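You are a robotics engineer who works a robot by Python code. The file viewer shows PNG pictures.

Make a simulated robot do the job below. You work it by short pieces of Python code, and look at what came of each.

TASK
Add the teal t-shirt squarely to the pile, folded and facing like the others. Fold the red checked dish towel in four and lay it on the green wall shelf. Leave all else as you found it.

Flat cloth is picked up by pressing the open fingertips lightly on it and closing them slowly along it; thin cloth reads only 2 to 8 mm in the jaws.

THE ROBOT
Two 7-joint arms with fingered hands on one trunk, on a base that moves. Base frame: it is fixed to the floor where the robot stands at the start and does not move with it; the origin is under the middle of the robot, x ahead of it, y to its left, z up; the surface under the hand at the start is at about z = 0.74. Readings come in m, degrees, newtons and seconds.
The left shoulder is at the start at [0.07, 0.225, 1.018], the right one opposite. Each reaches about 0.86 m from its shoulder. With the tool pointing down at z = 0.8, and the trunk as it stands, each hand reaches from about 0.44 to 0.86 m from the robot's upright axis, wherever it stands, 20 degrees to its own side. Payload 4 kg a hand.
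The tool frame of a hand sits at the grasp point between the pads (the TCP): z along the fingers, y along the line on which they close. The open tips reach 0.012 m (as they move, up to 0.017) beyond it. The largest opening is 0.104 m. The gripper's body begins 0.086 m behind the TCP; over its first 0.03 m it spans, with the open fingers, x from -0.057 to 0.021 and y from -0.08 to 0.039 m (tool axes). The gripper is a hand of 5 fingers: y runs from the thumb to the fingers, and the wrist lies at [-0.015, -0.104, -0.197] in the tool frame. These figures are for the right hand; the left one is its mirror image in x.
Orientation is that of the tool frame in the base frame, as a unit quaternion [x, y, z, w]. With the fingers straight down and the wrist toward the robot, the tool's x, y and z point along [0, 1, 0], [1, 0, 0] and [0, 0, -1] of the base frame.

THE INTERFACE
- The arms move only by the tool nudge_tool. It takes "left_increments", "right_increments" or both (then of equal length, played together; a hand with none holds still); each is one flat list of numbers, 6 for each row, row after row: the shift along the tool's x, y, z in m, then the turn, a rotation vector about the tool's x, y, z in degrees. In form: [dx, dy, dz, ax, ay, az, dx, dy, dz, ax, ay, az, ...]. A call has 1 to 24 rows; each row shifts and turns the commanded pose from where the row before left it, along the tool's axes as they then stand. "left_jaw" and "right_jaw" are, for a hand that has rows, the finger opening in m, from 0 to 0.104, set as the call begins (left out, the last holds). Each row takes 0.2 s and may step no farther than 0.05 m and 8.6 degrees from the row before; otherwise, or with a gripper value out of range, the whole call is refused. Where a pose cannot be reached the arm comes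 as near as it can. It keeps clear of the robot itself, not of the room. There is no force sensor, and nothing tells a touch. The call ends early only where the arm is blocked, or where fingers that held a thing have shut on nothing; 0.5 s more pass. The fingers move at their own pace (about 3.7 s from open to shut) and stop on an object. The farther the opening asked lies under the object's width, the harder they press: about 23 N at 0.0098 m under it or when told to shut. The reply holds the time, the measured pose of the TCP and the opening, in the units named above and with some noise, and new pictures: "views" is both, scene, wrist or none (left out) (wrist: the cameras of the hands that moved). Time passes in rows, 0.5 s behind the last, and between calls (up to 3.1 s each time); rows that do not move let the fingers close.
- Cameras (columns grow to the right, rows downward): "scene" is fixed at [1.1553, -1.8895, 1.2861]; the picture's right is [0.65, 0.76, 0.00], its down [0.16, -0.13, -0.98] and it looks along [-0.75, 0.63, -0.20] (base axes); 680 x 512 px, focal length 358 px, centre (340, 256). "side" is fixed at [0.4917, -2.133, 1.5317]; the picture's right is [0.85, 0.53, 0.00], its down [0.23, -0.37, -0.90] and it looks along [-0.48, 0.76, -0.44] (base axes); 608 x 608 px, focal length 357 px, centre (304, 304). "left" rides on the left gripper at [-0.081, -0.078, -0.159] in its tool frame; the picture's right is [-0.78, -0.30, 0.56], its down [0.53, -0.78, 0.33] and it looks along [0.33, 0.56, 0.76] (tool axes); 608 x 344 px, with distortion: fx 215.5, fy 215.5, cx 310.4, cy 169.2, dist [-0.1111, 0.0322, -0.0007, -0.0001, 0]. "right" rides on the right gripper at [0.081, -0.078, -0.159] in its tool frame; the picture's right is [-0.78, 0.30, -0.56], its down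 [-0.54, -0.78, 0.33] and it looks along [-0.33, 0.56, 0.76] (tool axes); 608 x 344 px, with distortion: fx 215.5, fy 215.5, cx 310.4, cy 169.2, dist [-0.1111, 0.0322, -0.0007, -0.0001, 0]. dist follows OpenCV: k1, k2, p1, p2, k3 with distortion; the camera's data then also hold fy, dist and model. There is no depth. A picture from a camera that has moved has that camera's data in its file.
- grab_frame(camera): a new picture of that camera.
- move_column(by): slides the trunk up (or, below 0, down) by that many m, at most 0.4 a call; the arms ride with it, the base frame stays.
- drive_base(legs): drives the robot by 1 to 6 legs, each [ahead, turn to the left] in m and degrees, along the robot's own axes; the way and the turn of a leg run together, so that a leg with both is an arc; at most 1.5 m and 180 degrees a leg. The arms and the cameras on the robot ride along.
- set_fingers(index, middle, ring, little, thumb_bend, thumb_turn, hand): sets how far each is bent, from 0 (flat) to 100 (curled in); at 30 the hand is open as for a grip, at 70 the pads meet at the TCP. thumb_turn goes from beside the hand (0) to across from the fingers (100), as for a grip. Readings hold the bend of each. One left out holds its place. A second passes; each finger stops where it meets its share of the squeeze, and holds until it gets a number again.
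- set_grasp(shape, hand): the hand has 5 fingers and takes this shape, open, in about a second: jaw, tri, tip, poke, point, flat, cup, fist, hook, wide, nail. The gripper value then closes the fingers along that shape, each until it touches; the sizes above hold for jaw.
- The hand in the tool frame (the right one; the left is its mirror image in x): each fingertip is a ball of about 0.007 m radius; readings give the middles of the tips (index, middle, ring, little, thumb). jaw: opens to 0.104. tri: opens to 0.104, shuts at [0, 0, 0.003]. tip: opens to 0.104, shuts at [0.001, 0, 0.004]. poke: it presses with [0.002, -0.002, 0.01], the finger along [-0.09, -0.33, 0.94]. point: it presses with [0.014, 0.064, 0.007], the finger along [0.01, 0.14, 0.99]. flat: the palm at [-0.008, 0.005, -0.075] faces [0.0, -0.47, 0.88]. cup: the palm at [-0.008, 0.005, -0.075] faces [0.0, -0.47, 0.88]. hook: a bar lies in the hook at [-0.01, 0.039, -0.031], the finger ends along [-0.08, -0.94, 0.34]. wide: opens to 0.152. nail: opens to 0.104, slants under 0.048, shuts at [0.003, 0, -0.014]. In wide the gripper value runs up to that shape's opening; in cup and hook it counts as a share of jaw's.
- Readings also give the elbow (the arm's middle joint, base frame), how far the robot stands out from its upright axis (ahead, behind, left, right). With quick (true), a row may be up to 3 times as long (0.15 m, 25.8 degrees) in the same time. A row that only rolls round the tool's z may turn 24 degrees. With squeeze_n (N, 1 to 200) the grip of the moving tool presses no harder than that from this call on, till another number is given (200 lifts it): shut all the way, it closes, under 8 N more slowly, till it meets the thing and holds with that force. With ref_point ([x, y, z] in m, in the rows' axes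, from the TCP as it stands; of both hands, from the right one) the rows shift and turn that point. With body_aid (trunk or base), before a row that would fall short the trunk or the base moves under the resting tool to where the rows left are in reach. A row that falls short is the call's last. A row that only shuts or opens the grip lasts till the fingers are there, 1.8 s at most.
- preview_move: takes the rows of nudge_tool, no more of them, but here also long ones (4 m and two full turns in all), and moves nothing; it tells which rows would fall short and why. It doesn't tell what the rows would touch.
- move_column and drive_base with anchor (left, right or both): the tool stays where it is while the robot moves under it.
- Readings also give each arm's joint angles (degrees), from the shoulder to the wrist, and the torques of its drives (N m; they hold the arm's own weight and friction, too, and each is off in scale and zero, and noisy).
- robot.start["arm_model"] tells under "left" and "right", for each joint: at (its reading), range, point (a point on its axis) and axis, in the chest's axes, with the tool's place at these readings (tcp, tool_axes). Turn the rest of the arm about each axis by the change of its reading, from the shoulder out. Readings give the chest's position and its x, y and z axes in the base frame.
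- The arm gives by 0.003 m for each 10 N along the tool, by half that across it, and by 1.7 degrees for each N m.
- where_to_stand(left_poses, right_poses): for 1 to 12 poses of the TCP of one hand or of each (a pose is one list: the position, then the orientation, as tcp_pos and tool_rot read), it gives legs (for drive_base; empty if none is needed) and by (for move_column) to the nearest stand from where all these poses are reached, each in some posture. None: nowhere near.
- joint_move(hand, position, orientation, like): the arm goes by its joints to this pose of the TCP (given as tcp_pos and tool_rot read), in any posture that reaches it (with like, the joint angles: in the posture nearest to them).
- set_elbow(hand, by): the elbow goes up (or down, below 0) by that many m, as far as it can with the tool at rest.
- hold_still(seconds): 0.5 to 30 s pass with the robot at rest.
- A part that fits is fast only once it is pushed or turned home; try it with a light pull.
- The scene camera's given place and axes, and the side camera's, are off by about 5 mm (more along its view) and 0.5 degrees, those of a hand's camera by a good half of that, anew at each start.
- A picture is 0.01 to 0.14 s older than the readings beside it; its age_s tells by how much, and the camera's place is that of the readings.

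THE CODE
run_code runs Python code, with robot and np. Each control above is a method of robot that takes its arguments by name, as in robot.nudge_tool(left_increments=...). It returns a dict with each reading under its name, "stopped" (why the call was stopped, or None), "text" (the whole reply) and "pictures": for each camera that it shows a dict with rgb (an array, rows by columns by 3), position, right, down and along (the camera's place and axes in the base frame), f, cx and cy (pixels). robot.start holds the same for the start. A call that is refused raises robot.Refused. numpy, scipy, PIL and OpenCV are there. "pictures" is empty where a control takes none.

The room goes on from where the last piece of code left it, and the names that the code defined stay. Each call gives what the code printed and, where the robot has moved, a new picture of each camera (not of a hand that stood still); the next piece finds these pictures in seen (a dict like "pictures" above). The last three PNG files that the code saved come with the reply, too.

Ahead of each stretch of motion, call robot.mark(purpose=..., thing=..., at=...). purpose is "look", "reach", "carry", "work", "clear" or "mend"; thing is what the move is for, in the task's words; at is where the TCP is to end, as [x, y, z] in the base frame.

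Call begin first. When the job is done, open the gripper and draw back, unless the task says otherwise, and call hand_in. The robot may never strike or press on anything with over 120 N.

Request:
begin()

```text
The code runs in /workdir/runs/start0.
time_s: 0.0
left_tcp_pos: [0.2965, 0.4614, 0.8808]
left_tool_rot: [0.707, 0.707, 0.002, 0.0]
left_width: 0.1036
left_shape: jaw
left_bend: [30.0, 30.0, 30.0, 30.0, 30.0, 97.0]
left_fingertips: [[-0.0063, 0.0576, 0.0042], [0.0114, 0.0583, 0.0042], [0.028, 0.0609, -0.0005], [0.0432, 0.0573, -0.0189], [0.001, -0.0594, 0.0023]]
left_joint angles: [-37.0, 52.9, 76.2, 134.5, 82.3, -95.9, 8.1]
left_joint torques: [0.58, 6.97, 7.21, 0.28, -0.24, 0.81, 0.15]
left_elbow: [-0.037, 0.5, 0.868]
right_tcp_pos: [0.6067, 0.0259, 0.963]
right_tool_rot: [0.707, 0.707, 0.0, 0.0]
right_width: 0.1036
right_shape: jaw
right_bend: [30.0, 30.0, 30.0, 30.0, 30.0, 97.0]
right_fingertips: [[0.0059, 0.0575, 0.0033], [-0.0108, 0.0588, 0.0043], [-0.0284, 0.0585, 0.0006], [-0.0436, 0.0576, -0.0191], [0.0, -0.0592, 0.0025]]
right_joint angles: [93.9, 9.1, -69.6, 81.0, 55.3, -97.2, 63.6]
right_joint torques: [18.73, 0.77, 6.05, -0.93, -0.58, 0.4, 0.07]
right_elbow: [0.398, -0.259, 1.047]
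trunk travel left (down, up): [-0.513, 0.427]
robot x, y, heading: [0.0002, 0.0002, 0.1]
stands out: [0.68, 0.27, 0.57, 0.33]
chest position: [0.0001, 0.0002, 1.0176]
chest axes: [[1.0, 0.0, -0.0001], [0.0, 1.0, -0.0002], [0.0001, 0.0002, 1.0]]
at 0 s; pictures: scene, right, left, side
```

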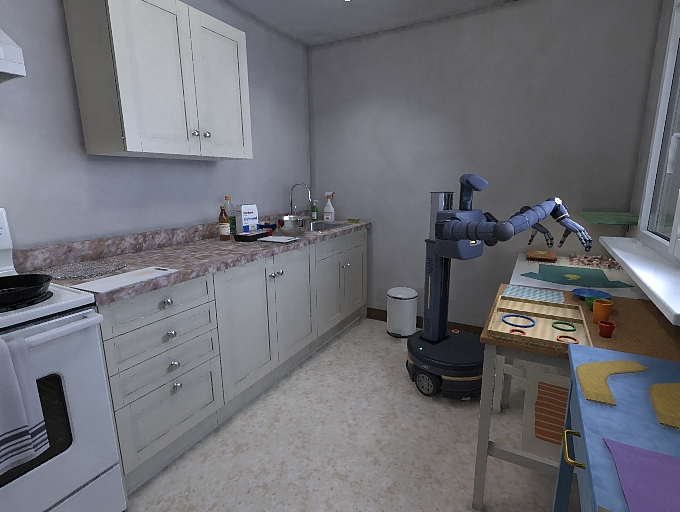

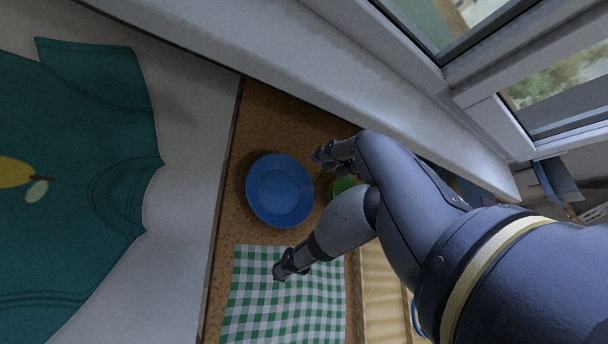

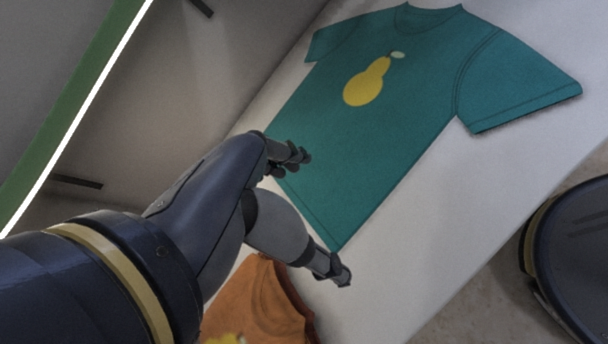

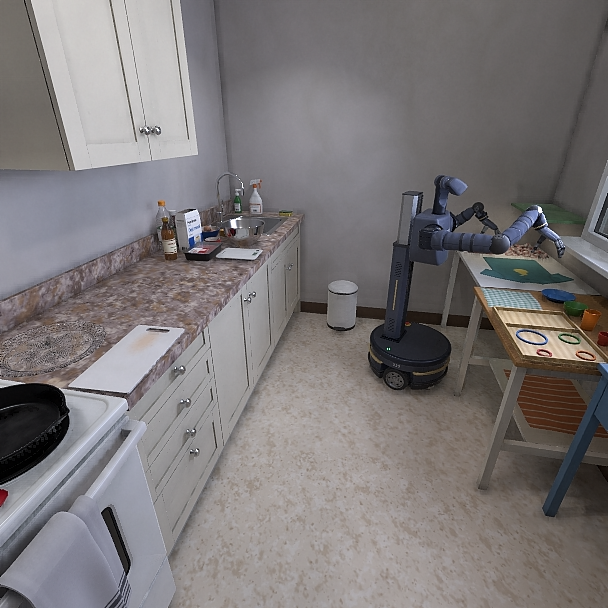

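```python
import numpy as np, cv2, os
from PIL import Image
print(robot.start.keys())
print(robot.start['arm_model'])
for k,p in robot.start['pictures'].items():
    print(k,{a:(b if a!='rgb' else b.shape) for a,b in p.items()})
P=robot.start['pictures']
def crop(p,box,s,name):
    im=Image.fromarray(p['rgb']).crop(box)
    im=im.resize((int(im.width*s),int(im.height*s)),Image.LANCZOS); im.save(name)
crop(P['scene'],(490,190,680,330),6,'a.png')
crop(P['side'],(440,190,608,330),7,'b.png')
crop(P['left'],(0,0,608,344),2,'c.png')
print(os.getcwd(), os.listdir('.'))
```

```text
dict_keys(['stopped', 'text', 'time_s', 'left_tcp_pos', 'left_tool_rot', 'left_width', 'left_shape', 'left_bend', 'left_fingertips', 'left_joint angles', 'left_joint torques', 'left_elbow', 'right_tcp_pos', 'right_tool_rot', 'right_width', 'right_shape', 'right_bend', 'right_fingertips', 'right_joint angles', 'right_joint torques', 'right_elbow', 'trunk travel left (down, up)', 'robot x, y, heading', 'stands out', 'chest position', 'chest axes', 'pictures', 'arm_model'])
{'left': {'at': [-36.95, 52.88, 76.23, 134.55, 82.35, -95.92, 8.1], 'range': [[-66.0, 170.0], [-23.0, 147.0], [-147.0, 147.0], [2.0, 144.0], [-164.0, 164.0], [-115.0, 115.0], [-172.0, 172.0]], 'point': [[0.0699, 0.1548, 0.0001], [0.0699, 0.2248, 0.0001], [0.034, 0.3038, -0.0476], [-0.0367, 0.4997, -0.1495], [0.0389, 0.5052, -0.0824], [0.1911, 0.4753, 0.0604], [0.2243, 0.4755, 0.0166]], 'axis': [[0.0, -1.0, -0.0002], [0.7992, 0.0001, -0.601], [0.3627, -0.7975, 0.4821], [0.6622, -0.1435, -0.7355], [-0.7217, 0.1418, -0.6775], [-0.1115, -0.9898, -0.0884], [-0.605, -0.003, 0.7962]], 'slides': [False, False, False, False, False, False, False], 'tcp': [0.2963, 0.461, -0.1365], 'tool_axes': [[-0.0007, 1.0, 0.0032], [1.0, 0.0007, 0.004], [0.004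, 0.0032, -1.0]]}, 'right': {'at': [93.92, 9.12, -69.55, 81.03, 55.3, -97.2, 63.62], 'range': [[-66.0, 170.0], [-23.0, 147.0], [-147.0, 147.0], [2.0, 144.0], [-164.0, 164.0], [-115.0, 115.0], [-172.0, 172.0]], 'point': [[0.0699, -0.1552, 0.0], [0.0699, -0.2252, 0.0], [0.1674, -0.2409, 0.0067], [0.3974, -0.259, 0.0295], [0.4439, -0.1768, 0.0659], [0.5021, 0.0106, 0.1429], [0.5352, 0.0106, 0.0989]], 'axis': [[0.0, -1.0, -0.0002], [0.0685, 0.0002, -0.9977], [0.985, -0.1585, 0.0676], [-0.1194, -0.3451, 0.9309], [0.2762, 0.8891, 0.365], [0.7161, -0.4437, 0.5388], [0.6014, 0.0003, -0.799]], 'slides': [False, False, False, False, False, False, False], 'tcp': [0.6064, 0.0257, -0.0544], 'tool_axes': [[-0.0007, 1.0, -0.0002], [1.0, 0.0007, -0.0006], [-0.0006, -0.0002, -1.0]]}}
scene {'position': array([ 1.1553, -1.8895,  1.2861]), 'right': array([0.6454, 0.7638, 0.    ]), 'down': array([ 0.1554, -0.1313, -0.9791]), 'along': array([-0.7478,  0.6319, -0.2035]), 'f': 357.9, 'cx': 340.0, 'cy': 256.0, 'age_s': 0.087, 'rgb': (512, 680, 3)}
right {'position': array([0.5276, 0.1078, 1.1217]), 'right': array([ 0.2956, -0.7755,  0.5578]), 'down': array([-0.7764, -0.5352, -0.3326]), 'along': array([ 0.5565, -0.3347, -0.7604]), 'f': 215.5, 'cx': 310.4, 'cy': 169.2, 'fy': 215.5, 'dist': array([-1.111e-01,  3.220e-02, -7.000e-04, -1.000e-04,  0.000e+00]), 'model': 'radial', 'age_s': 0.051, 'rgb': (344, 608, 3)}
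left {'position': array([0.2164, 0.3798, 1.0395]), 'right': array([-0.293 , -0.7748, -0.5601]), 'down': array([-0.7749,  0.5356, -0.3356]), 'along': array([ 0.5601,  0.3357, -0.7574]), 'f': 215.5, 'cx': 310.4, 'cy': 169.2, 'fy': 215.5, 'dist': array([-1.111e-01,  3.220e-02, -7.000e-04, -1.000e-04,  0.000e+00]), 'model': 'radial', 'age_s': 0.03, 'rgb': (344, 608, 3)}
side {'position': array([ 0.4917, -2.133 ,  1.5317]), 'right': array([0.8466, 0.5323, 0.    ]), 'down': array([ 0.2331, -0.3707, -0.899 ]), 'along': array([-0.4785,  0.7611, -0.4379]), 'f': 356.8, 'cx': 304.0, 'cy': 304.0, 'age_s': 0.106, 'rgb': (608, 608, 3)}
/workdir/runs/start0 ['now.json', '.link', '.new', 'a.png', '.mark', 'c.png', '.shown', 'printed.txt', 'pics', 'b.png']
at 0 s; pictures: a.png, b.png, c.png
```

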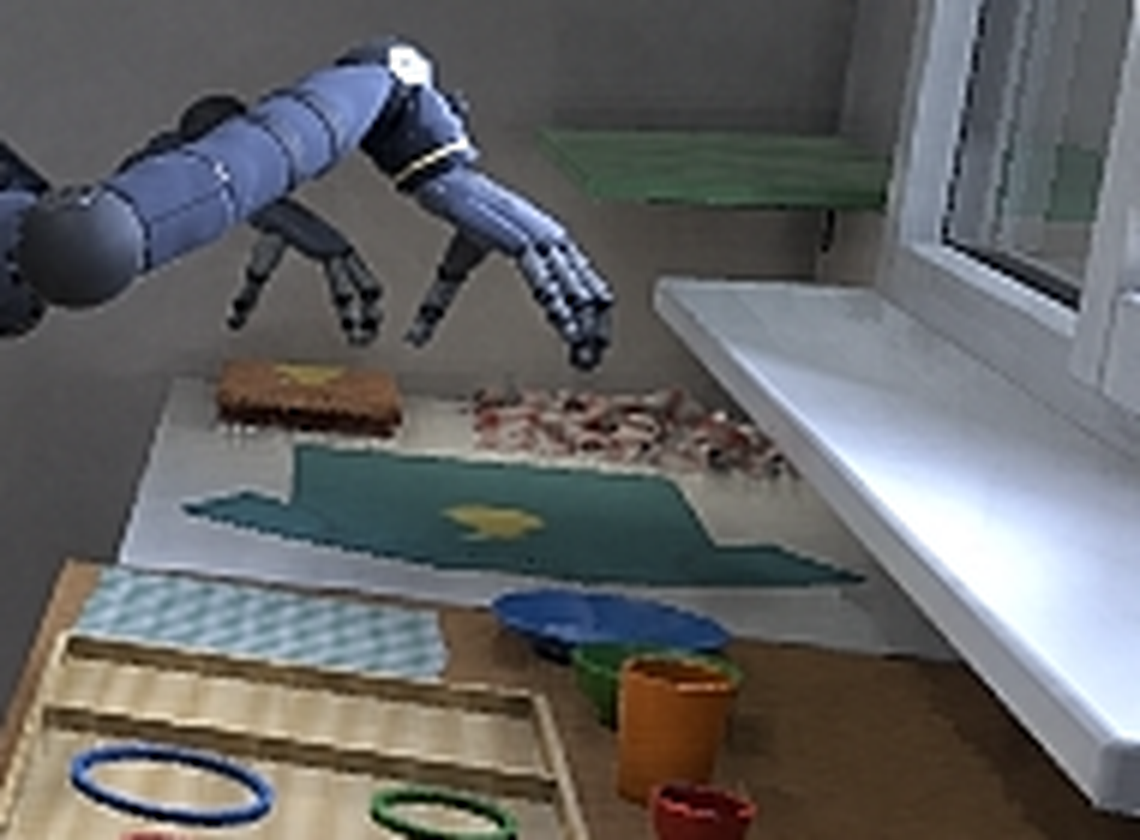

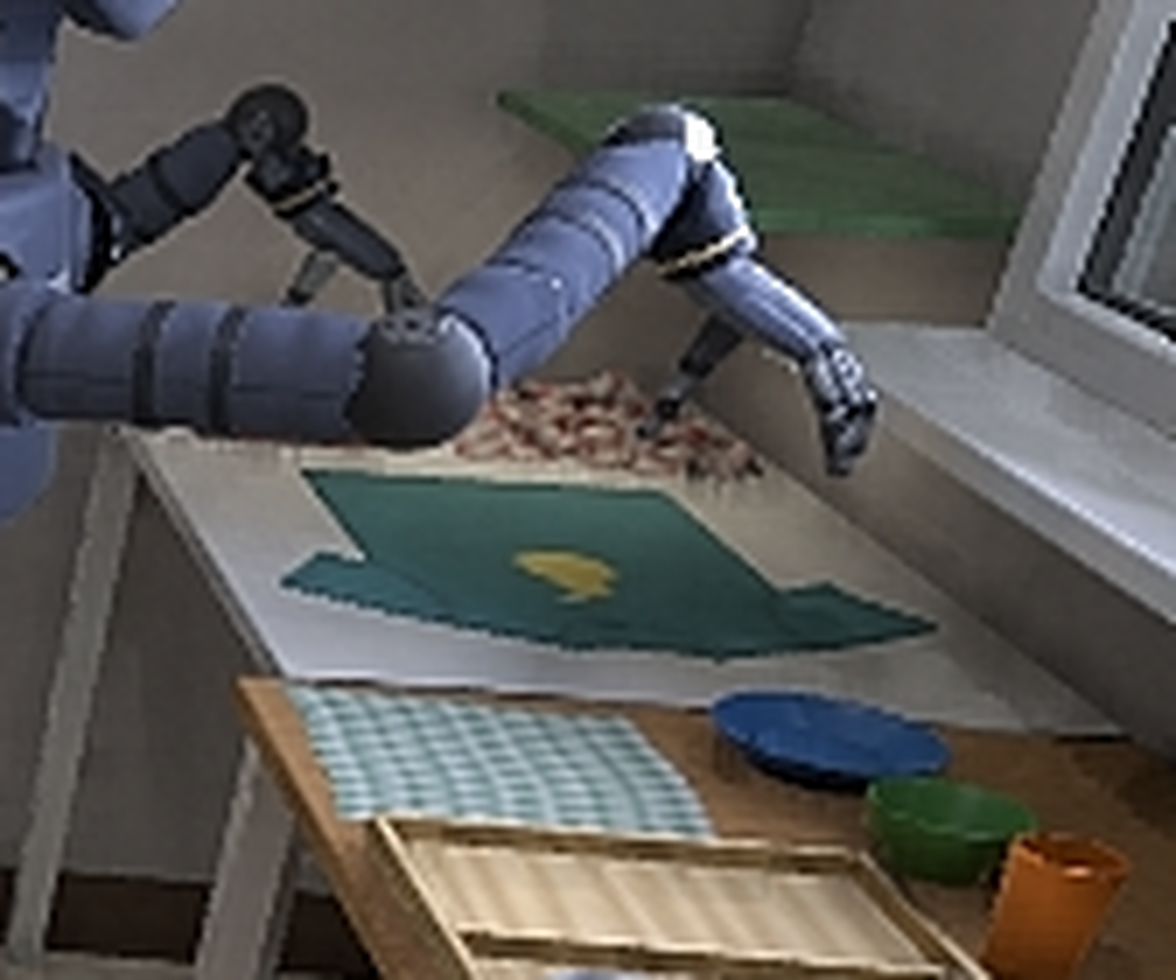

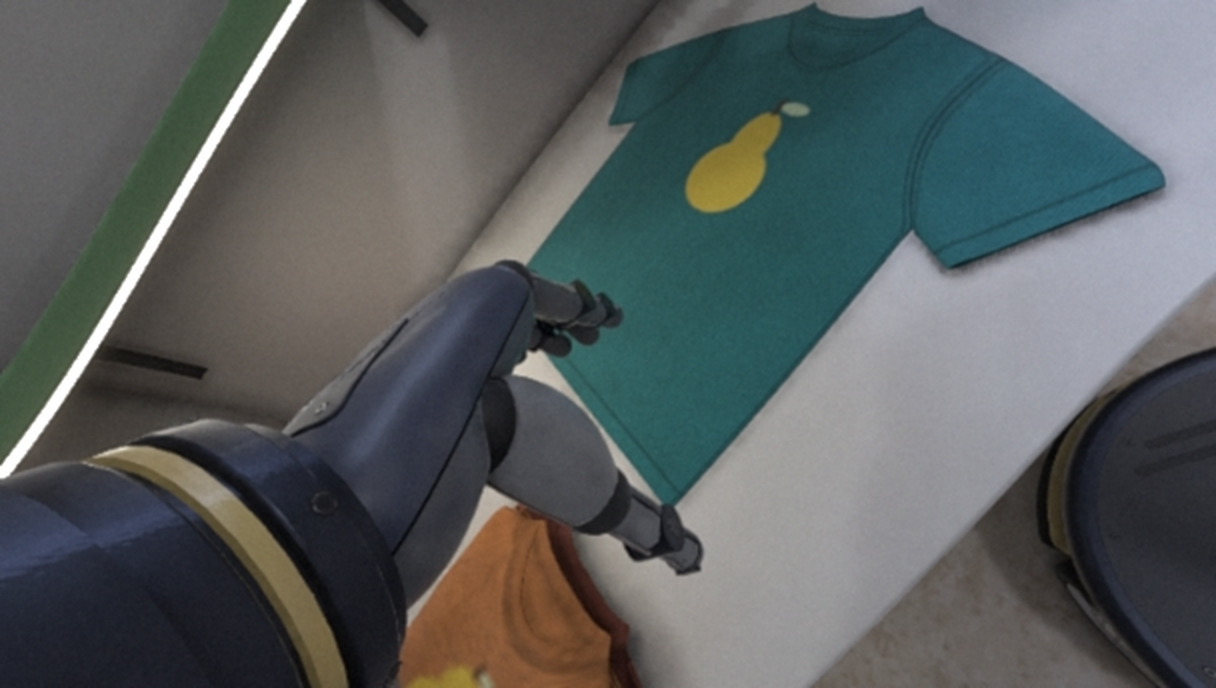

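```python
from scipy.spatial.transform import Rotation as R
def proj(p,X):
    X=np.asarray(X,float); d=X-np.asarray(p['position'])
    x=d@np.asarray(p['right']); y=d@np.asarray(p['down']); z=d@np.asarray(p['along'])
    zz=np.where(z>1e-3,z,np.nan)
    x=x/zz; y=y/zz
    if 'dist' in p and p['dist'] is not None:
        k1,k2,p1,p2,k3=p['dist']; r2=x*x+y*y
        g=1+k1*r2+k2*r2**2+k3*r2**3
        x,y=x*g+2*p1*x*y+p2*(r2+2*x*x), y*g+p1*(r2+2*y*y)+2*p2*x*y
        x=np.where(r2<4.5,x,np.nan)
    return np.stack([p['cx']+p['f']*x,p['cy']+p.get('fy',p['f'])*y],-1)
def ray(p,u,v):
    x=(u-p['cx'])/p['f']; y=(v-p['cy'])/p.get('fy',p['f'])
    if 'dist' in p and p['dist'] is not None:
        k1,k2,p1,p2,k3=p['dist']; x0,y0=x,y
        for _ in range(60):
            r2=x*x+y*y; g=1+k1*r2+k2*r2**2+k3*r2**3
            x=(x0-(2*p1*x*y+p2*(r2+2*x*x)))/g; y=(y0-(p1*(r2+2*y*y)+2*p2*x*y))/g
    d=x*np.asarray(p['right'])+y*np.asarray(p['down'])+np.asarray(p['along'])
    return np.asarray(p['position'],float),d/np.linalg.norm(d)
def onz(p,u,v,z=0.74):
    o,d=ray(p,u,v); return o+d*(z-o[2])/d[2]
def tri(*obs):
    A=np.zeros((3,3));b=np.zeros(3);rs=[]
    for p,u,v in obs:
        o,d=ray(p,u,v);M=np.eye(3)-np.outer(d,d);A+=M;b+=M@o;rs.append((o,M))
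    X=np.linalg.solve(A,b)
    return X,[round(float(np.linalg.norm(M@(X-o))),4) for o,M in rs]
def ortho(p,x0,x1,y0,y1,z=0.74,s=1000,grid=0.1,name=None,gain=1.0):
    # picture: up = +x, left = +y
    W=int((y1-y0)*s);H=int((x1-x0)*s)
    ys=y1-(np.arange(W)+.5)/s; xs=x1-(np.arange(H)+.5)/s
    YY,XX=np.meshgrid(ys,xs)
    uv=proj(p,np.stack([XX,YY,np.full_like(XX,z)],-1))
    uv=np.nan_to_num(uv,nan=-50).astype(np.float32)
    im=cv2.remap(p['rgb'],uv[...,0],uv[...,1],cv2.INTER_CUBIC)
    im=np.clip(im.astype(float)*gain,0,255).astype(np.uint8)
    if grid:
        ov=im.copy()
        for x in np.arange(np.ceil(x0/grid)*grid,x1,grid):
            r=int((x1-x)*s);cv2.line(ov,(0,r),(W,r),(255,255,0),1);cv2.putText(im,'%.2f'%x,(2,r-2),0,0.45,(255,255,0),1);cv2.putText(ov,'%.2f'%x,(2,r-2),0,0.45,(255,255,0),1)
        for y in np.arange(np.ceil(y0/grid)*grid,y1,grid):
            c=int((y1-y)*s);cv2.line(ov,(c,0),(c,H),(255,255,0),1);cv2.putText(im,'%.2f'%y,(c+2,12),0,0.45,(255,255,0),1);cv2.putText(ov,'%.2f'%y,(c+2,12),0,0.45,(255,255,0),1)
        im=cv2.addWeighted(im,0.65,ov,0.35,0)
    if name: Image.fromarray(im).save(name)
    return im
ortho(P['left'],0.0,1.0,-0.2,1.0,name='a.png',gain=1.3)
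ortho(P['right'],0.0,1.0,-0.4,0.8,name='b.png',gain=1.5)
ortho(P['side'],0.0,1.0,-0.2,1.0,name='c.png',gain=1.3)
```

```text
at 0 s; pictures: a.png, b.png, c.png
```

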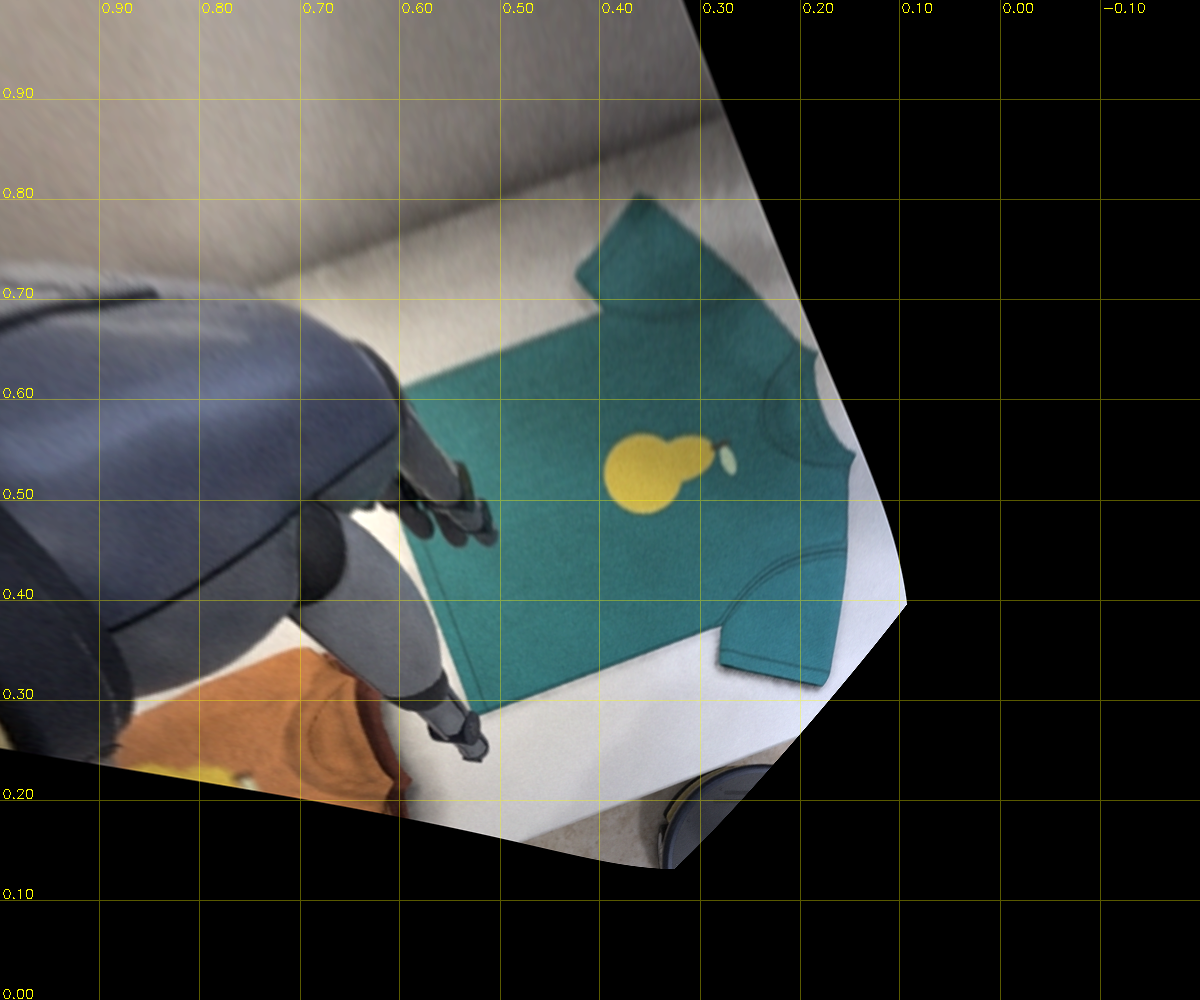

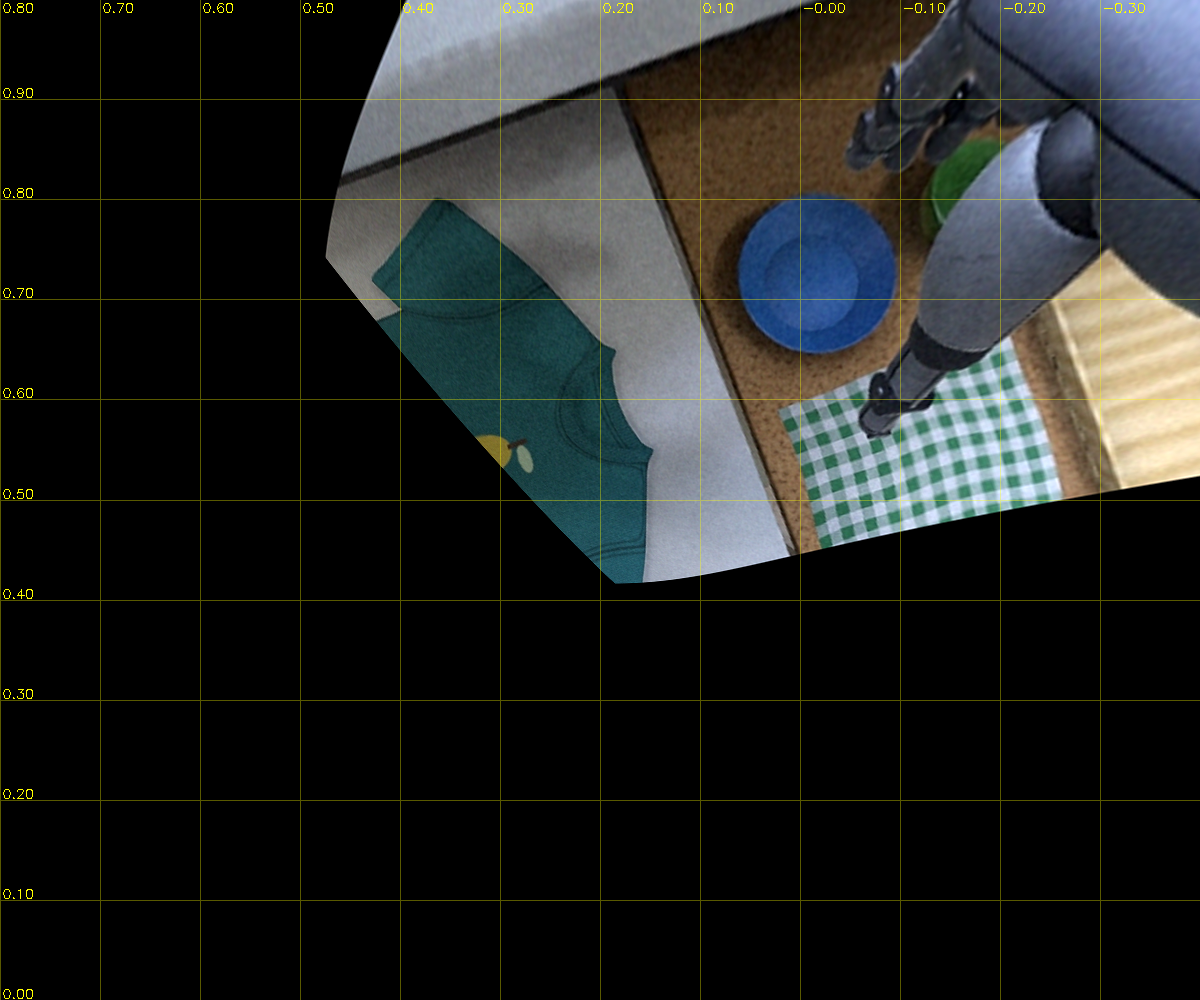

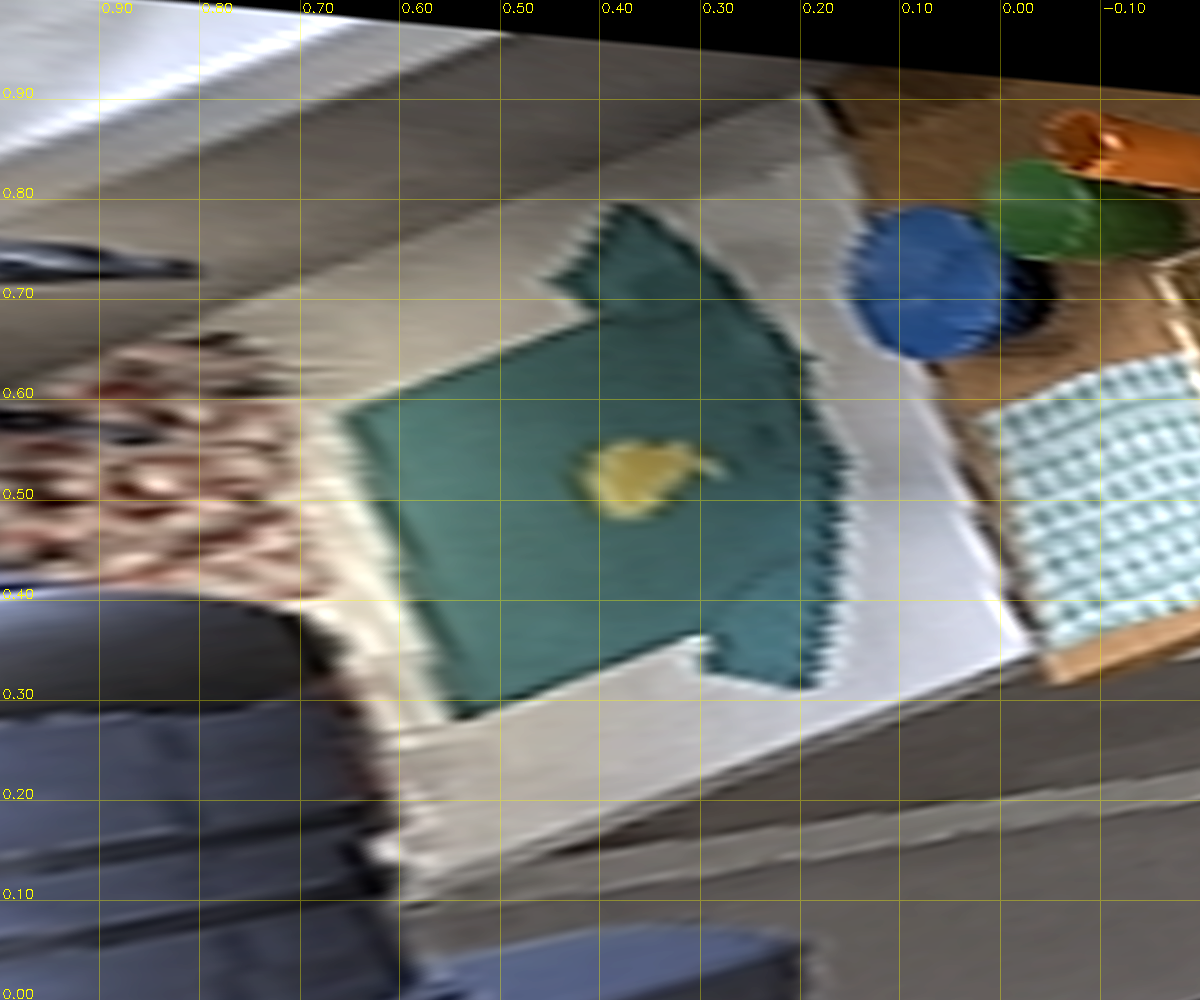

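```python
TH=np.radians(21.0)
EA=np.array([np.cos(TH),np.sin(TH),0]);EB=np.array([-np.sin(TH),np.cos(TH),0]);EZ=np.array([0,0,1.])
MT=np.stack([EA,EB,EZ],1)
def W(t): return np.asarray(t,float)@MT.T
def T(w): return np.asarray(w,float)@MT
def tcam(p):
    q=dict(p)
    for k in('position','right','down','along'): q[k]=T(p[k])
    return q
def avg(cam,n=8):
    ims=[]
    for i in range(n):
        r=robot.grab_frame(camera=cam); p=r['pictures'][cam]; ims.append(p['rgb'].astype(float))
    p=dict(p); p['rgb']=np.mean(ims,0).round().astype(np.uint8); return p
S0={c:avg(c) for c in ('scene','side','left','right')}
print(robot.grab_frame(camera='left')['text'])
ortho(tcam(S0['left']),0.25,1.0,-0.2,0.9,s=1100,name='a.png',gain=1.3)
crop(S0['scene'],(510,200,650,290),9,'b.png')
crop(S0['side'],(440,190,600,290),8,'c.png')
```

```text
taken
at 0 s; pictures: a.png, b.png, c.png
```

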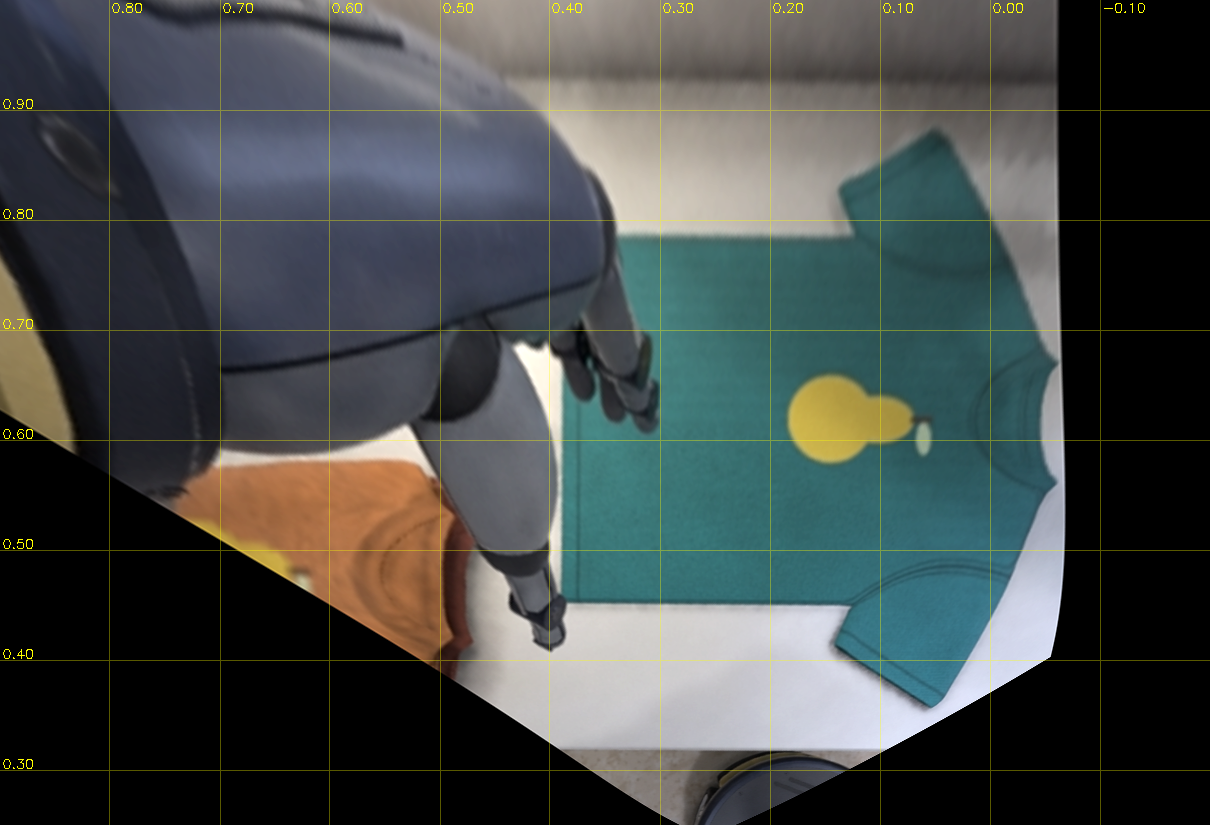

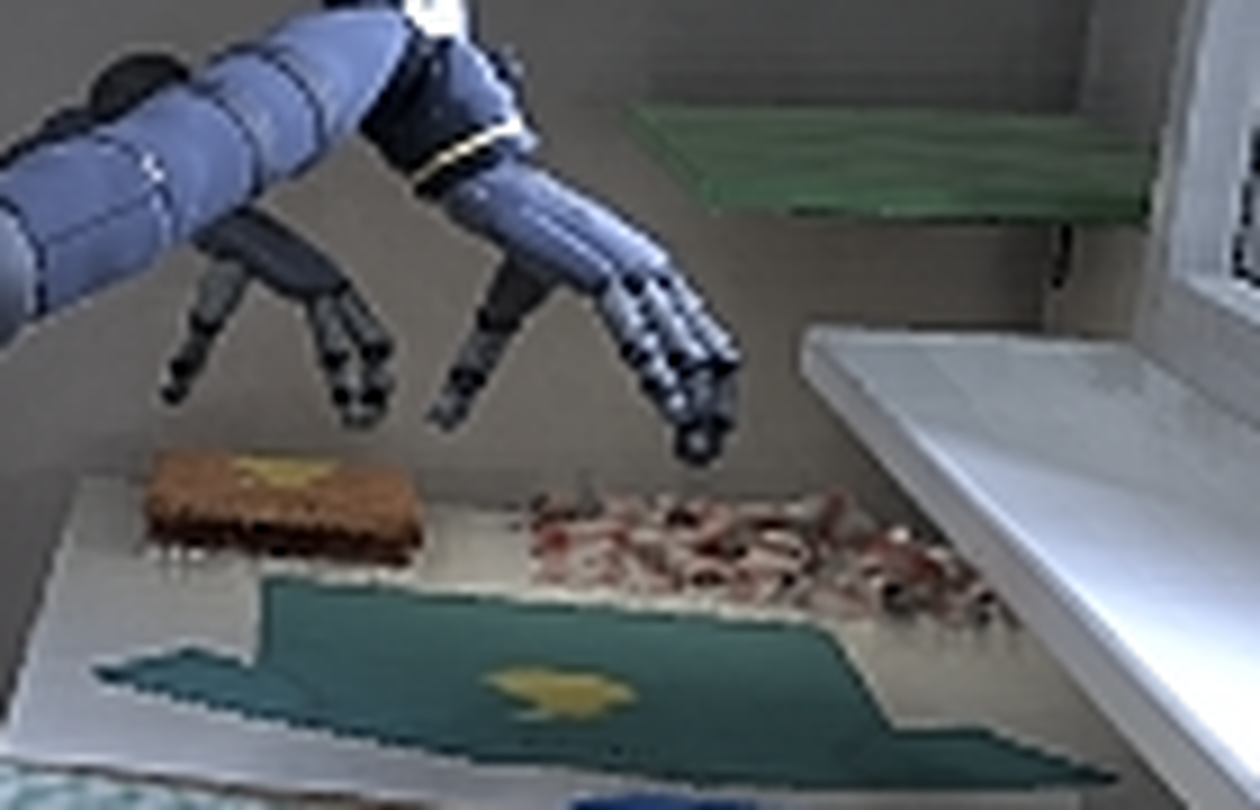

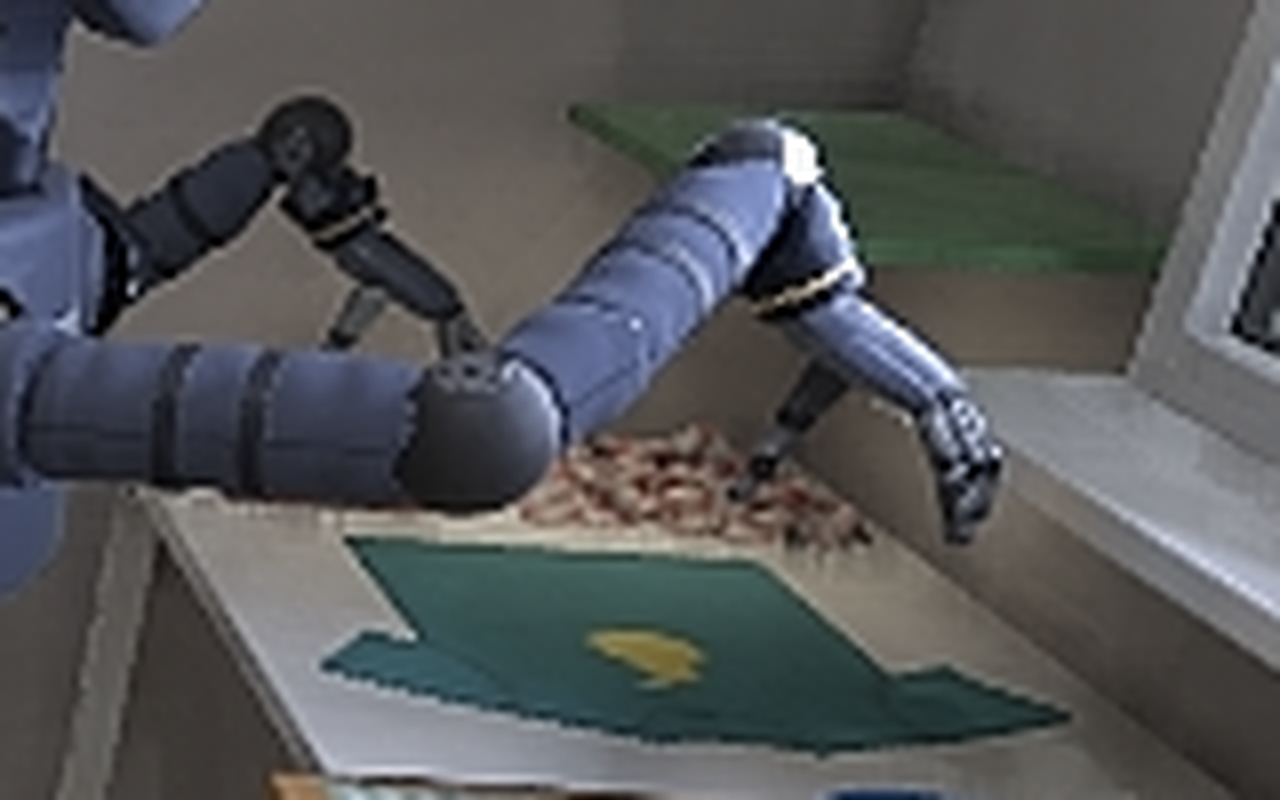

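```python
sc=tcam(S0['scene']);sd=tcam(S0['side']);lf=tcam(S0['left']);rt=tcam(S0['right'])
def b_(x,y): return (sc,510+x/9-.5,200+y/9-.5)
def c_(x,y): return (sd,440+x/8-.5,190+y/8-.5)
np.set_printoptions(precision=4,suppress=True)
print('shelf far front',tri(b_(628,105),c_(570,105)))
print('shelf far back',tri(b_(1080,115),c_(895,110)))
print('sill far front',tri(b_(810,328),(sd,440+835/7-.5,190+322/7-.5)))
print('table far front',tri(b_(80,478),c_(130,487)))
print('hem near',tri(b_(263,577),c_(345,538)), 'hem far',tri(b_(825,627),c_(757,562)))
print('sleeve near',tri(b_(92,673),c_(320,667)), 'far',tri(b_(1122,778),c_(1072,715)))
for z in (1.0,1.02,1.04,1.06,1.08):
    print(z,onz(*b_(628,105),z),onz(*b_(705,190),z),onz(*c_(570,105),z),onz(*c_(1160,245),z), onz(lf,152,0,z-.02),onz(lf,0,235,z-.02))
# neck corners by both wrist cams
for nm,pp in (('l',lf),('r',rt)):
    pass
print(tri((lf,406.5,2),(rt,164,164)), tri((lf,460,3.5),(rt,146,231)), tri((lf,305,62),(rt,34,38)))
crop(S0['scene'],(560,130,680,330),5,'a.png')
crop(S0['side'],(330,150,608,430),4,'b.png')
crop(S0['scene'],(380,150,680,430),4,'c.png')
```

```text
shelf far front (array([0.6367, 0.6565, 1.0828]), [0.0136, 0.0136])
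shelf far back (array([0.901 , 0.6661, 1.0857]), [0.0134, 0.0134])
sill far front (array([ 0.6778, -0.0448,  1.0233]), [0.0024, 0.0024])
table far front (array([0.3006, 0.4795, 0.7851]), [0.0342, 0.0342])
hem near (array([0.4354, 0.3286, 0.7742]), [0.0111, 0.0111]) hem far (array([0.7544, 0.3295, 0.775 ]), [0.0125, 0.0125])
sleeve near (array([0.3447, 0.0136, 0.768 ]), [0.0091, 0.0091]) far (array([0.8509, 0.0078, 0.7723]), [0.0107, 0.0107])
1.0 [0.7619 2.0766 1.    ] [0.7377 1.0645 1.    ] [0.7741 1.085  1.    ] [1.0497 0.4965 1.    ] [6.4542 0.0464 0.98  ] [-24.8261 -25.0512   0.98  ]
1.02 [0.7367 1.7792 1.02  ] [0.7142 0.8379 1.02  ] [0.7335 0.9627 1.02  ] [0.9988 0.3963 1.02  ] [4.3984 0.1239 1.    ] [-16.3675 -16.5375   1.    ]
1.04 [0.7115 1.4818 1.04  ] [0.6907 0.6112 1.04  ] [0.6929 0.8403 1.04  ] [0.9478 0.2961 1.04  ] [2.3426 0.2014 1.02  ] [-7.909  -8.0238  1.02  ]
1.06 [0.6863 1.1844 1.06  ] [0.6672 0.3845 1.06  ] [0.6523 0.718  1.06  ] [0.8968 0.1958 1.06  ] [0.2867 0.279  1.04  ] [0.5496 0.4899 1.04  ]
1.08 [0.6611 0.8869 1.08  ] [0.6437 0.1578 1.08  ] [0.6117 0.5956 1.08  ] [0.8458 0.0956 1.08  ] [-1.7691  0.3565  1.06  ] [9.0082 9.0035 1.06  ]
(array([ 0.6714, -0.0604,  0.7385]), [0.0011, 0.0011]) (array([ 0.5641, -0.0609,  0.7385]), [0.0019, 0.0019]) (array([0.8195, 0.1381, 0.7437]), [0.0005, 0.0005])
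at 0 s; pictures: a.png, b.png, c.png
```

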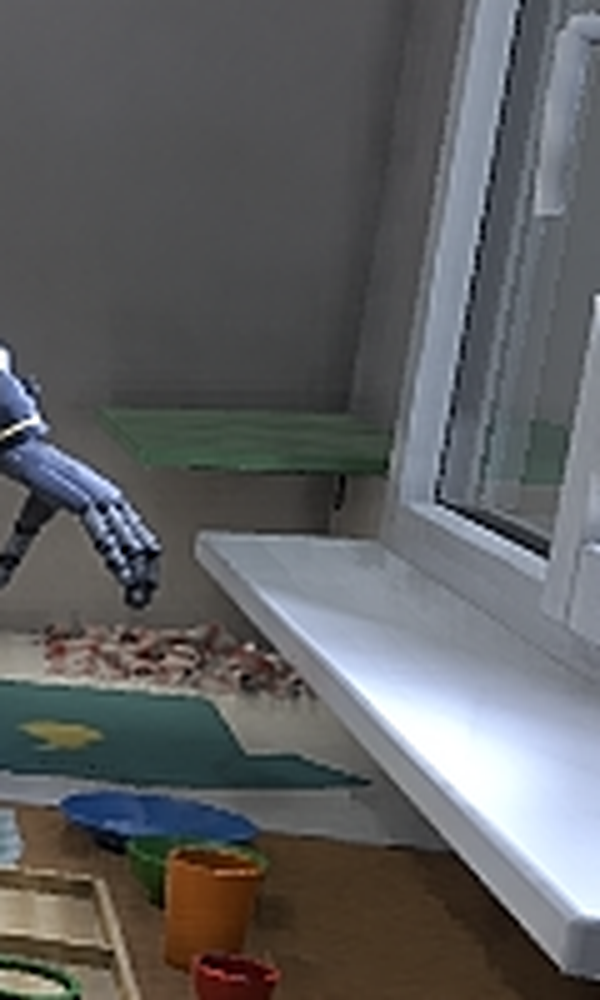

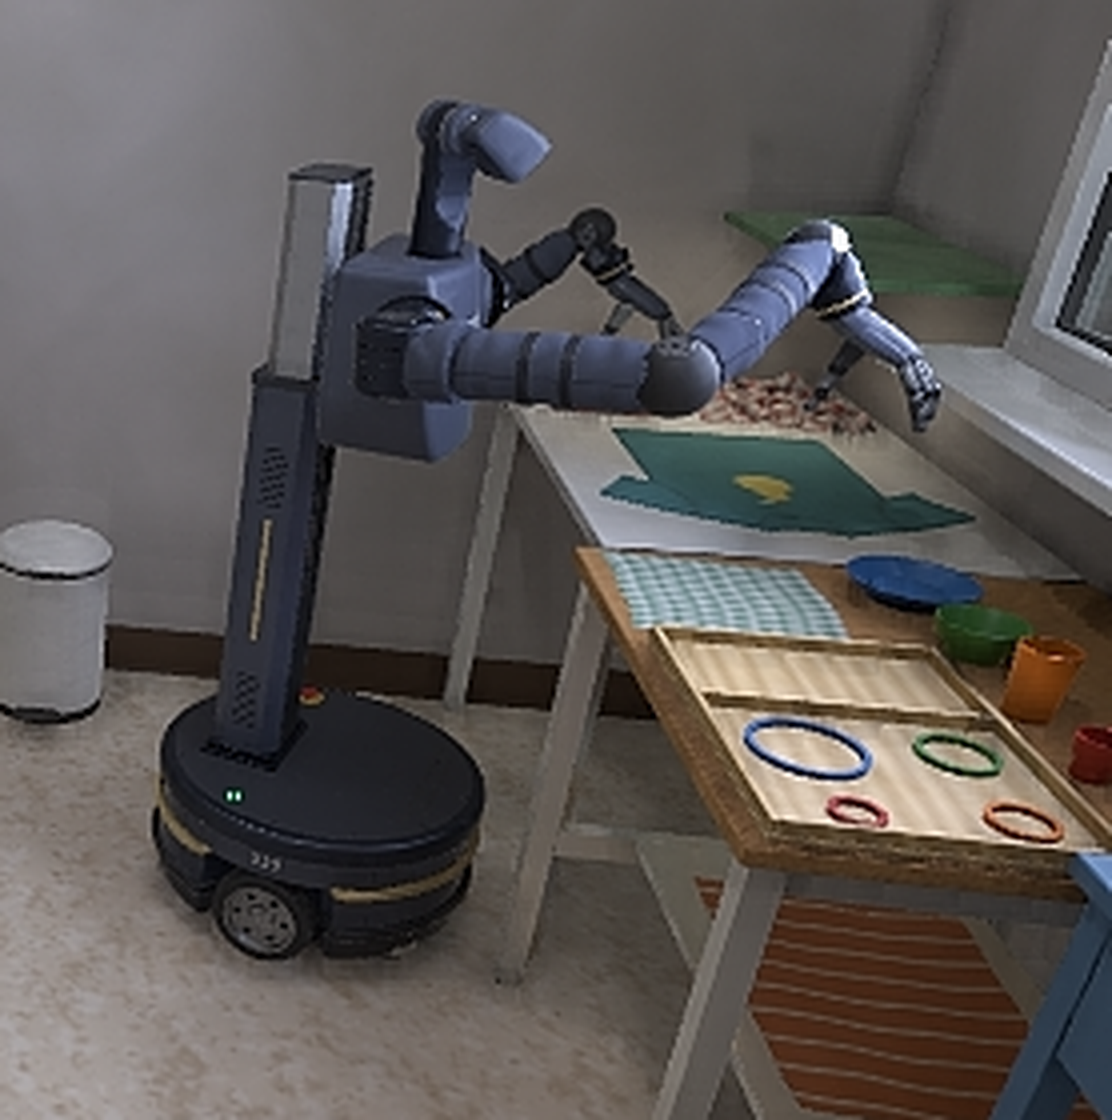

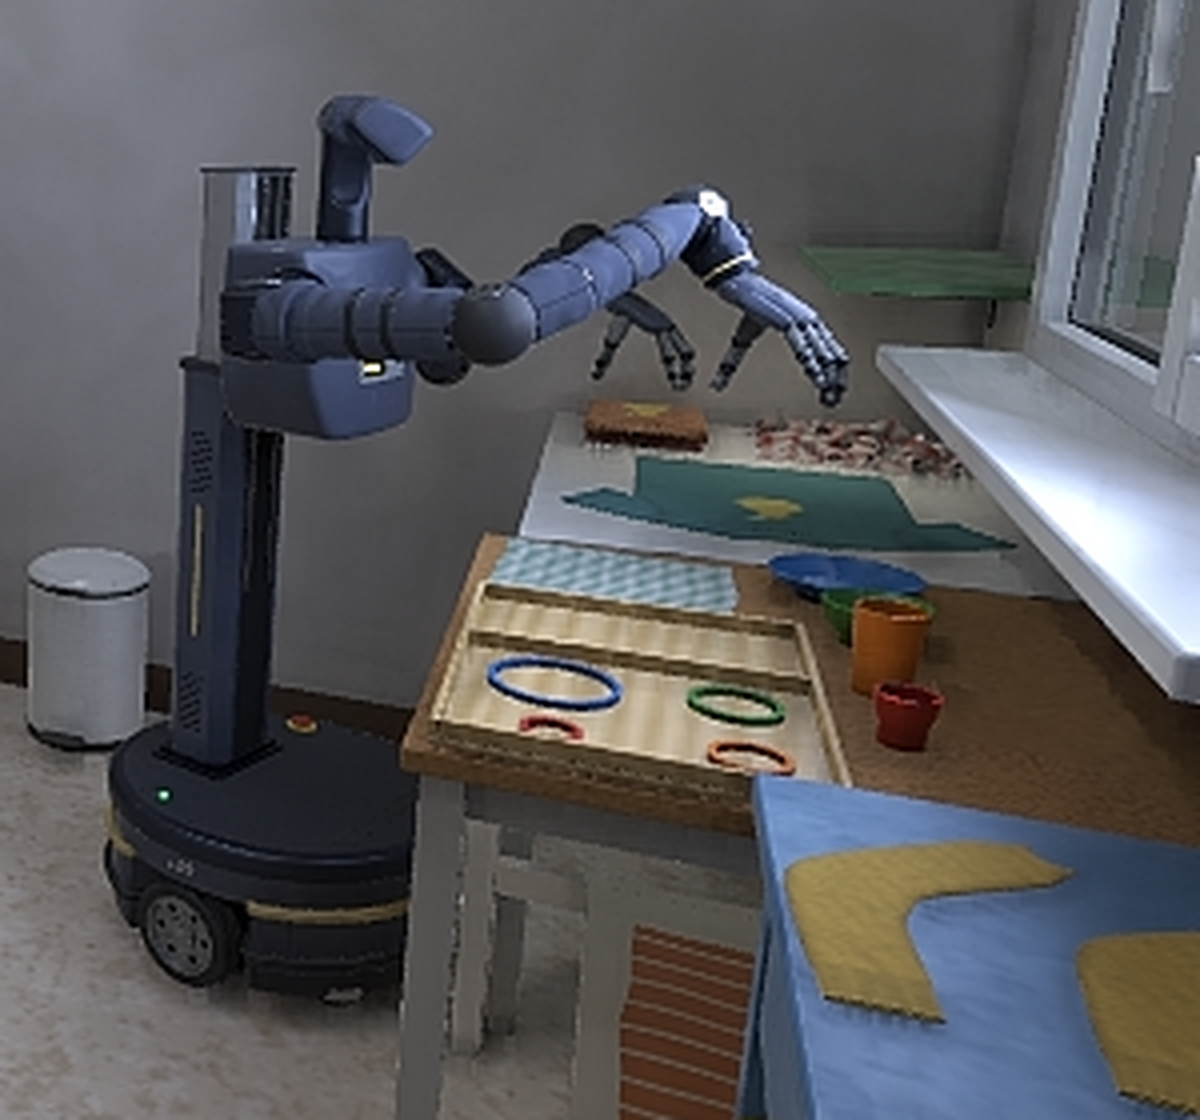

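```python
from scipy.optimize import least_squares
KP=np.array([[0.452,0.389,0.741],[0.787,0.389,0.741],[0.357,0.052,0.741],[0.882,0.048,0.741],[0.412,0.142,0.741],[0.827,0.138,0.741]])
obs_sc=[b_(263,577),b_(825,627),b_(92,673),b_(1122,778),b_(192,648),b_(985,728)]
obs_sd=[c_(345,538),c_(757,562),c_(320,667),c_(1072,715),c_(362,632),c_(945,667)]
def rotcam(p,x):
    q=dict(p);Rm=R.from_rotvec(x[:3]).as_matrix()
    for k in('right','down','along'): q[k]=Rm@p[k]
    q['position']=p['position']+x[3:6]
    return q
CORR={}
for nm,p,ob in(('scene',sc,obs_sc),('side',sd,obs_sd)):
    uv=np.array([o[1:] for o in ob])
    f=lambda x: np.r_[((proj(rotcam(p,x),KP)-uv)/0.5).ravel(),x[:3]/0.009,x[3:]/0.005]
    s=least_squares(f,np.zeros(6)); CORR[nm]=s.x; print(nm,np.degrees(s.x[:3]),s.x[3:],s.fun[:12]*.5)
sc=rotcam(sc,CORR['scene']);sd=rotcam(sd,CORR['side'])
print('shelf far front',tri(b_(628,105),c_(570,105)))
print('shelf far back',tri(b_(1080,115),c_(895,110)))
print('sill far front',tri(b_(810,328),(sd,440+835/7-.5,190+322/7-.5)))
print('sill far back',tri(b_(1130,342),c_(1130,374)))
for z in (1.02,1.03,1.04,1.05,1.06,1.07,1.08):
    print(z,onz(*b_(628,105),z),onz(*b_(705,190),z),onz(*c_(570,105),z),onz(*c_(1160,245),z))
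print('table far front',onz(*b_(80,478)),onz(*c_(130,487)))
print('towel',onz(*b_(535,580)),onz(*b_(535,498)),onz(*b_(845,500)),onz(*c_(520,520)),onz(*c_(875,550)),onz(*c_(715,430)))
print('pile',onz(*b_(148,540)),onz(*b_(420,562)))
for z in (0.77,0.78,0.79,0.8): print(z,onz(*b_(152,453),z),onz(*b_(408,465),z),onz(*b_(148,505),z),onz(*b_(422,520),z))
# shelf front edge in left cam
for u,v in ((152,0),(0,236),(116,0),(0,187)):
    o,d=ray(lf,u,v)
    print([ (o+d*(a-o[0])/d[0]).round(3).tolist() for a in (0.62,0.65,0.68)])
for u,v in ((212,15),(102,186),(51,176)):
    o,d=ray(lf,u,v)
    print('bracket',(o+d*(0.92-o[0])/d[0]))
ortho(sc,0.25,1.0,-0.2,1.0,s=900,name='a.png');ortho(sd,0.25,1.0,-0.2,1.0,s=900,name='b.png')
```

```text
scene [-0.6502  0.3027 -0.3883] [-0.     -0.0048 -0.0006] [-0.5128 -0.1016  0.7094  0.0157 -0.357  -0.2343  1.0093  0.2641 -0.3672
  0.0517 -0.7309  0.0395]
side [-0.0441  0.0779 -0.1829] [-0.0015 -0.0031  0.0004] [-0.7717 -0.1401  0.5083 -0.2045 -0.4713 -0.0046  0.7795  0.2292  0.0817
 -0.0632 -0.3246  0.1862]
shelf far front (array([0.6673, 0.7343, 1.0539]), [0.0008, 0.0008])
shelf far back (array([0.9408, 0.7471, 1.0554]), [0.0, 0.0])
sill far front (array([ 0.7003, -0.0071,  1.0003]), [0.0076, 0.0076])
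sill far back (array([0.858 , 0.086 , 0.9843]), [0.0022, 0.0022])
1.02 [0.7075 1.1716 1.02  ] [0.6931 0.4642 1.02  ] [0.7345 0.9353 1.02  ] [0.9963 0.3722 1.02  ]
1.03 [0.6959 1.0453 1.03  ] [0.6821 0.3646 1.03  ] [0.7141 0.8747 1.03  ] [0.9709 0.3225 1.03  ]
1.04 [0.6844 0.919  1.04  ] [0.6711 0.2649 1.04  ] [0.6938 0.814  1.04  ] [0.9455 0.2729 1.04  ]
1.05 [0.6729 0.7926 1.05  ] [0.6601 0.1652 1.05  ] [0.6735 0.7534 1.05  ] [0.92   0.2232 1.05  ]
1.06 [0.6614 0.6663 1.06  ] [0.6491 0.0655 1.06  ] [0.6531 0.6927 1.06  ] [0.8946 0.1736 1.06  ]
1.07 [0.6498 0.54   1.07  ] [ 0.6381 -0.0342  1.07  ] [0.6328 0.6321 1.07  ] [0.8691 0.1239 1.07  ]
1.08 [0.6383 0.4137 1.08  ] [ 0.6271 -0.1339  1.08  ] [0.6125 0.5715 1.08  ] [0.8437 0.0743 1.08  ]
table far front [0.3236 0.7168 0.74  ] [0.3017 0.5088 0.74  ]
towel [0.6244 0.4635 0.74  ] [0.6444 0.7836 0.74  ] [0.8569 0.8774 0.74  ] [0.6214 0.4716 0.74  ] [0.8944 0.4399 0.74  ] [0.8914 0.8058 0.74  ]
pile [0.3793 0.4876 0.74  ] [0.5553 0.4924 0.74  ]
0.77 [0.3742 0.6899 0.77  ] [0.5526 0.7212 0.77  ] [0.3771 0.4704 0.77  ] [0.5537 0.4979 0.77  ]
0.78 [0.3747 0.6342 0.78  ] [0.5497 0.6649 0.78  ] [0.3776 0.4189 0.78  ] [0.5508 0.4459 0.78  ]
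0.79 [0.3752 0.5785 0.79  ] [0.5467 0.6086 0.79  ] [0.378  0.3675 0.79  ] [0.5478 0.3939 0.79  ]
0.8 [0.3757 0.5228 0.8   ] [0.5438 0.5522 0.8   ] [0.3785 0.316  0.8   ] [0.5449 0.3419 0.8   ]
[[0.62, 0.266, 1.037], [0.65, 0.265, 1.036], [0.68, 0.264, 1.036]]
[[0.62, 0.562, 1.04], [0.65, 0.592, 1.04], [0.68, 0.623, 1.04]]
[[0.62, 0.286, 1.055], [0.65, 0.287, 1.057], [0.68, 0.288, 1.058]]
[[0.62, 0.5, 1.056], [0.65, 0.523, 1.058], [0.68, 0.547, 1.06]]
bracket [0.92   0.1972 0.9404]
bracket [0.92   0.6876 0.9433]
bracket [0.92   0.6901 1.0291]
at 0 s; pictures: a.png, b.png
```

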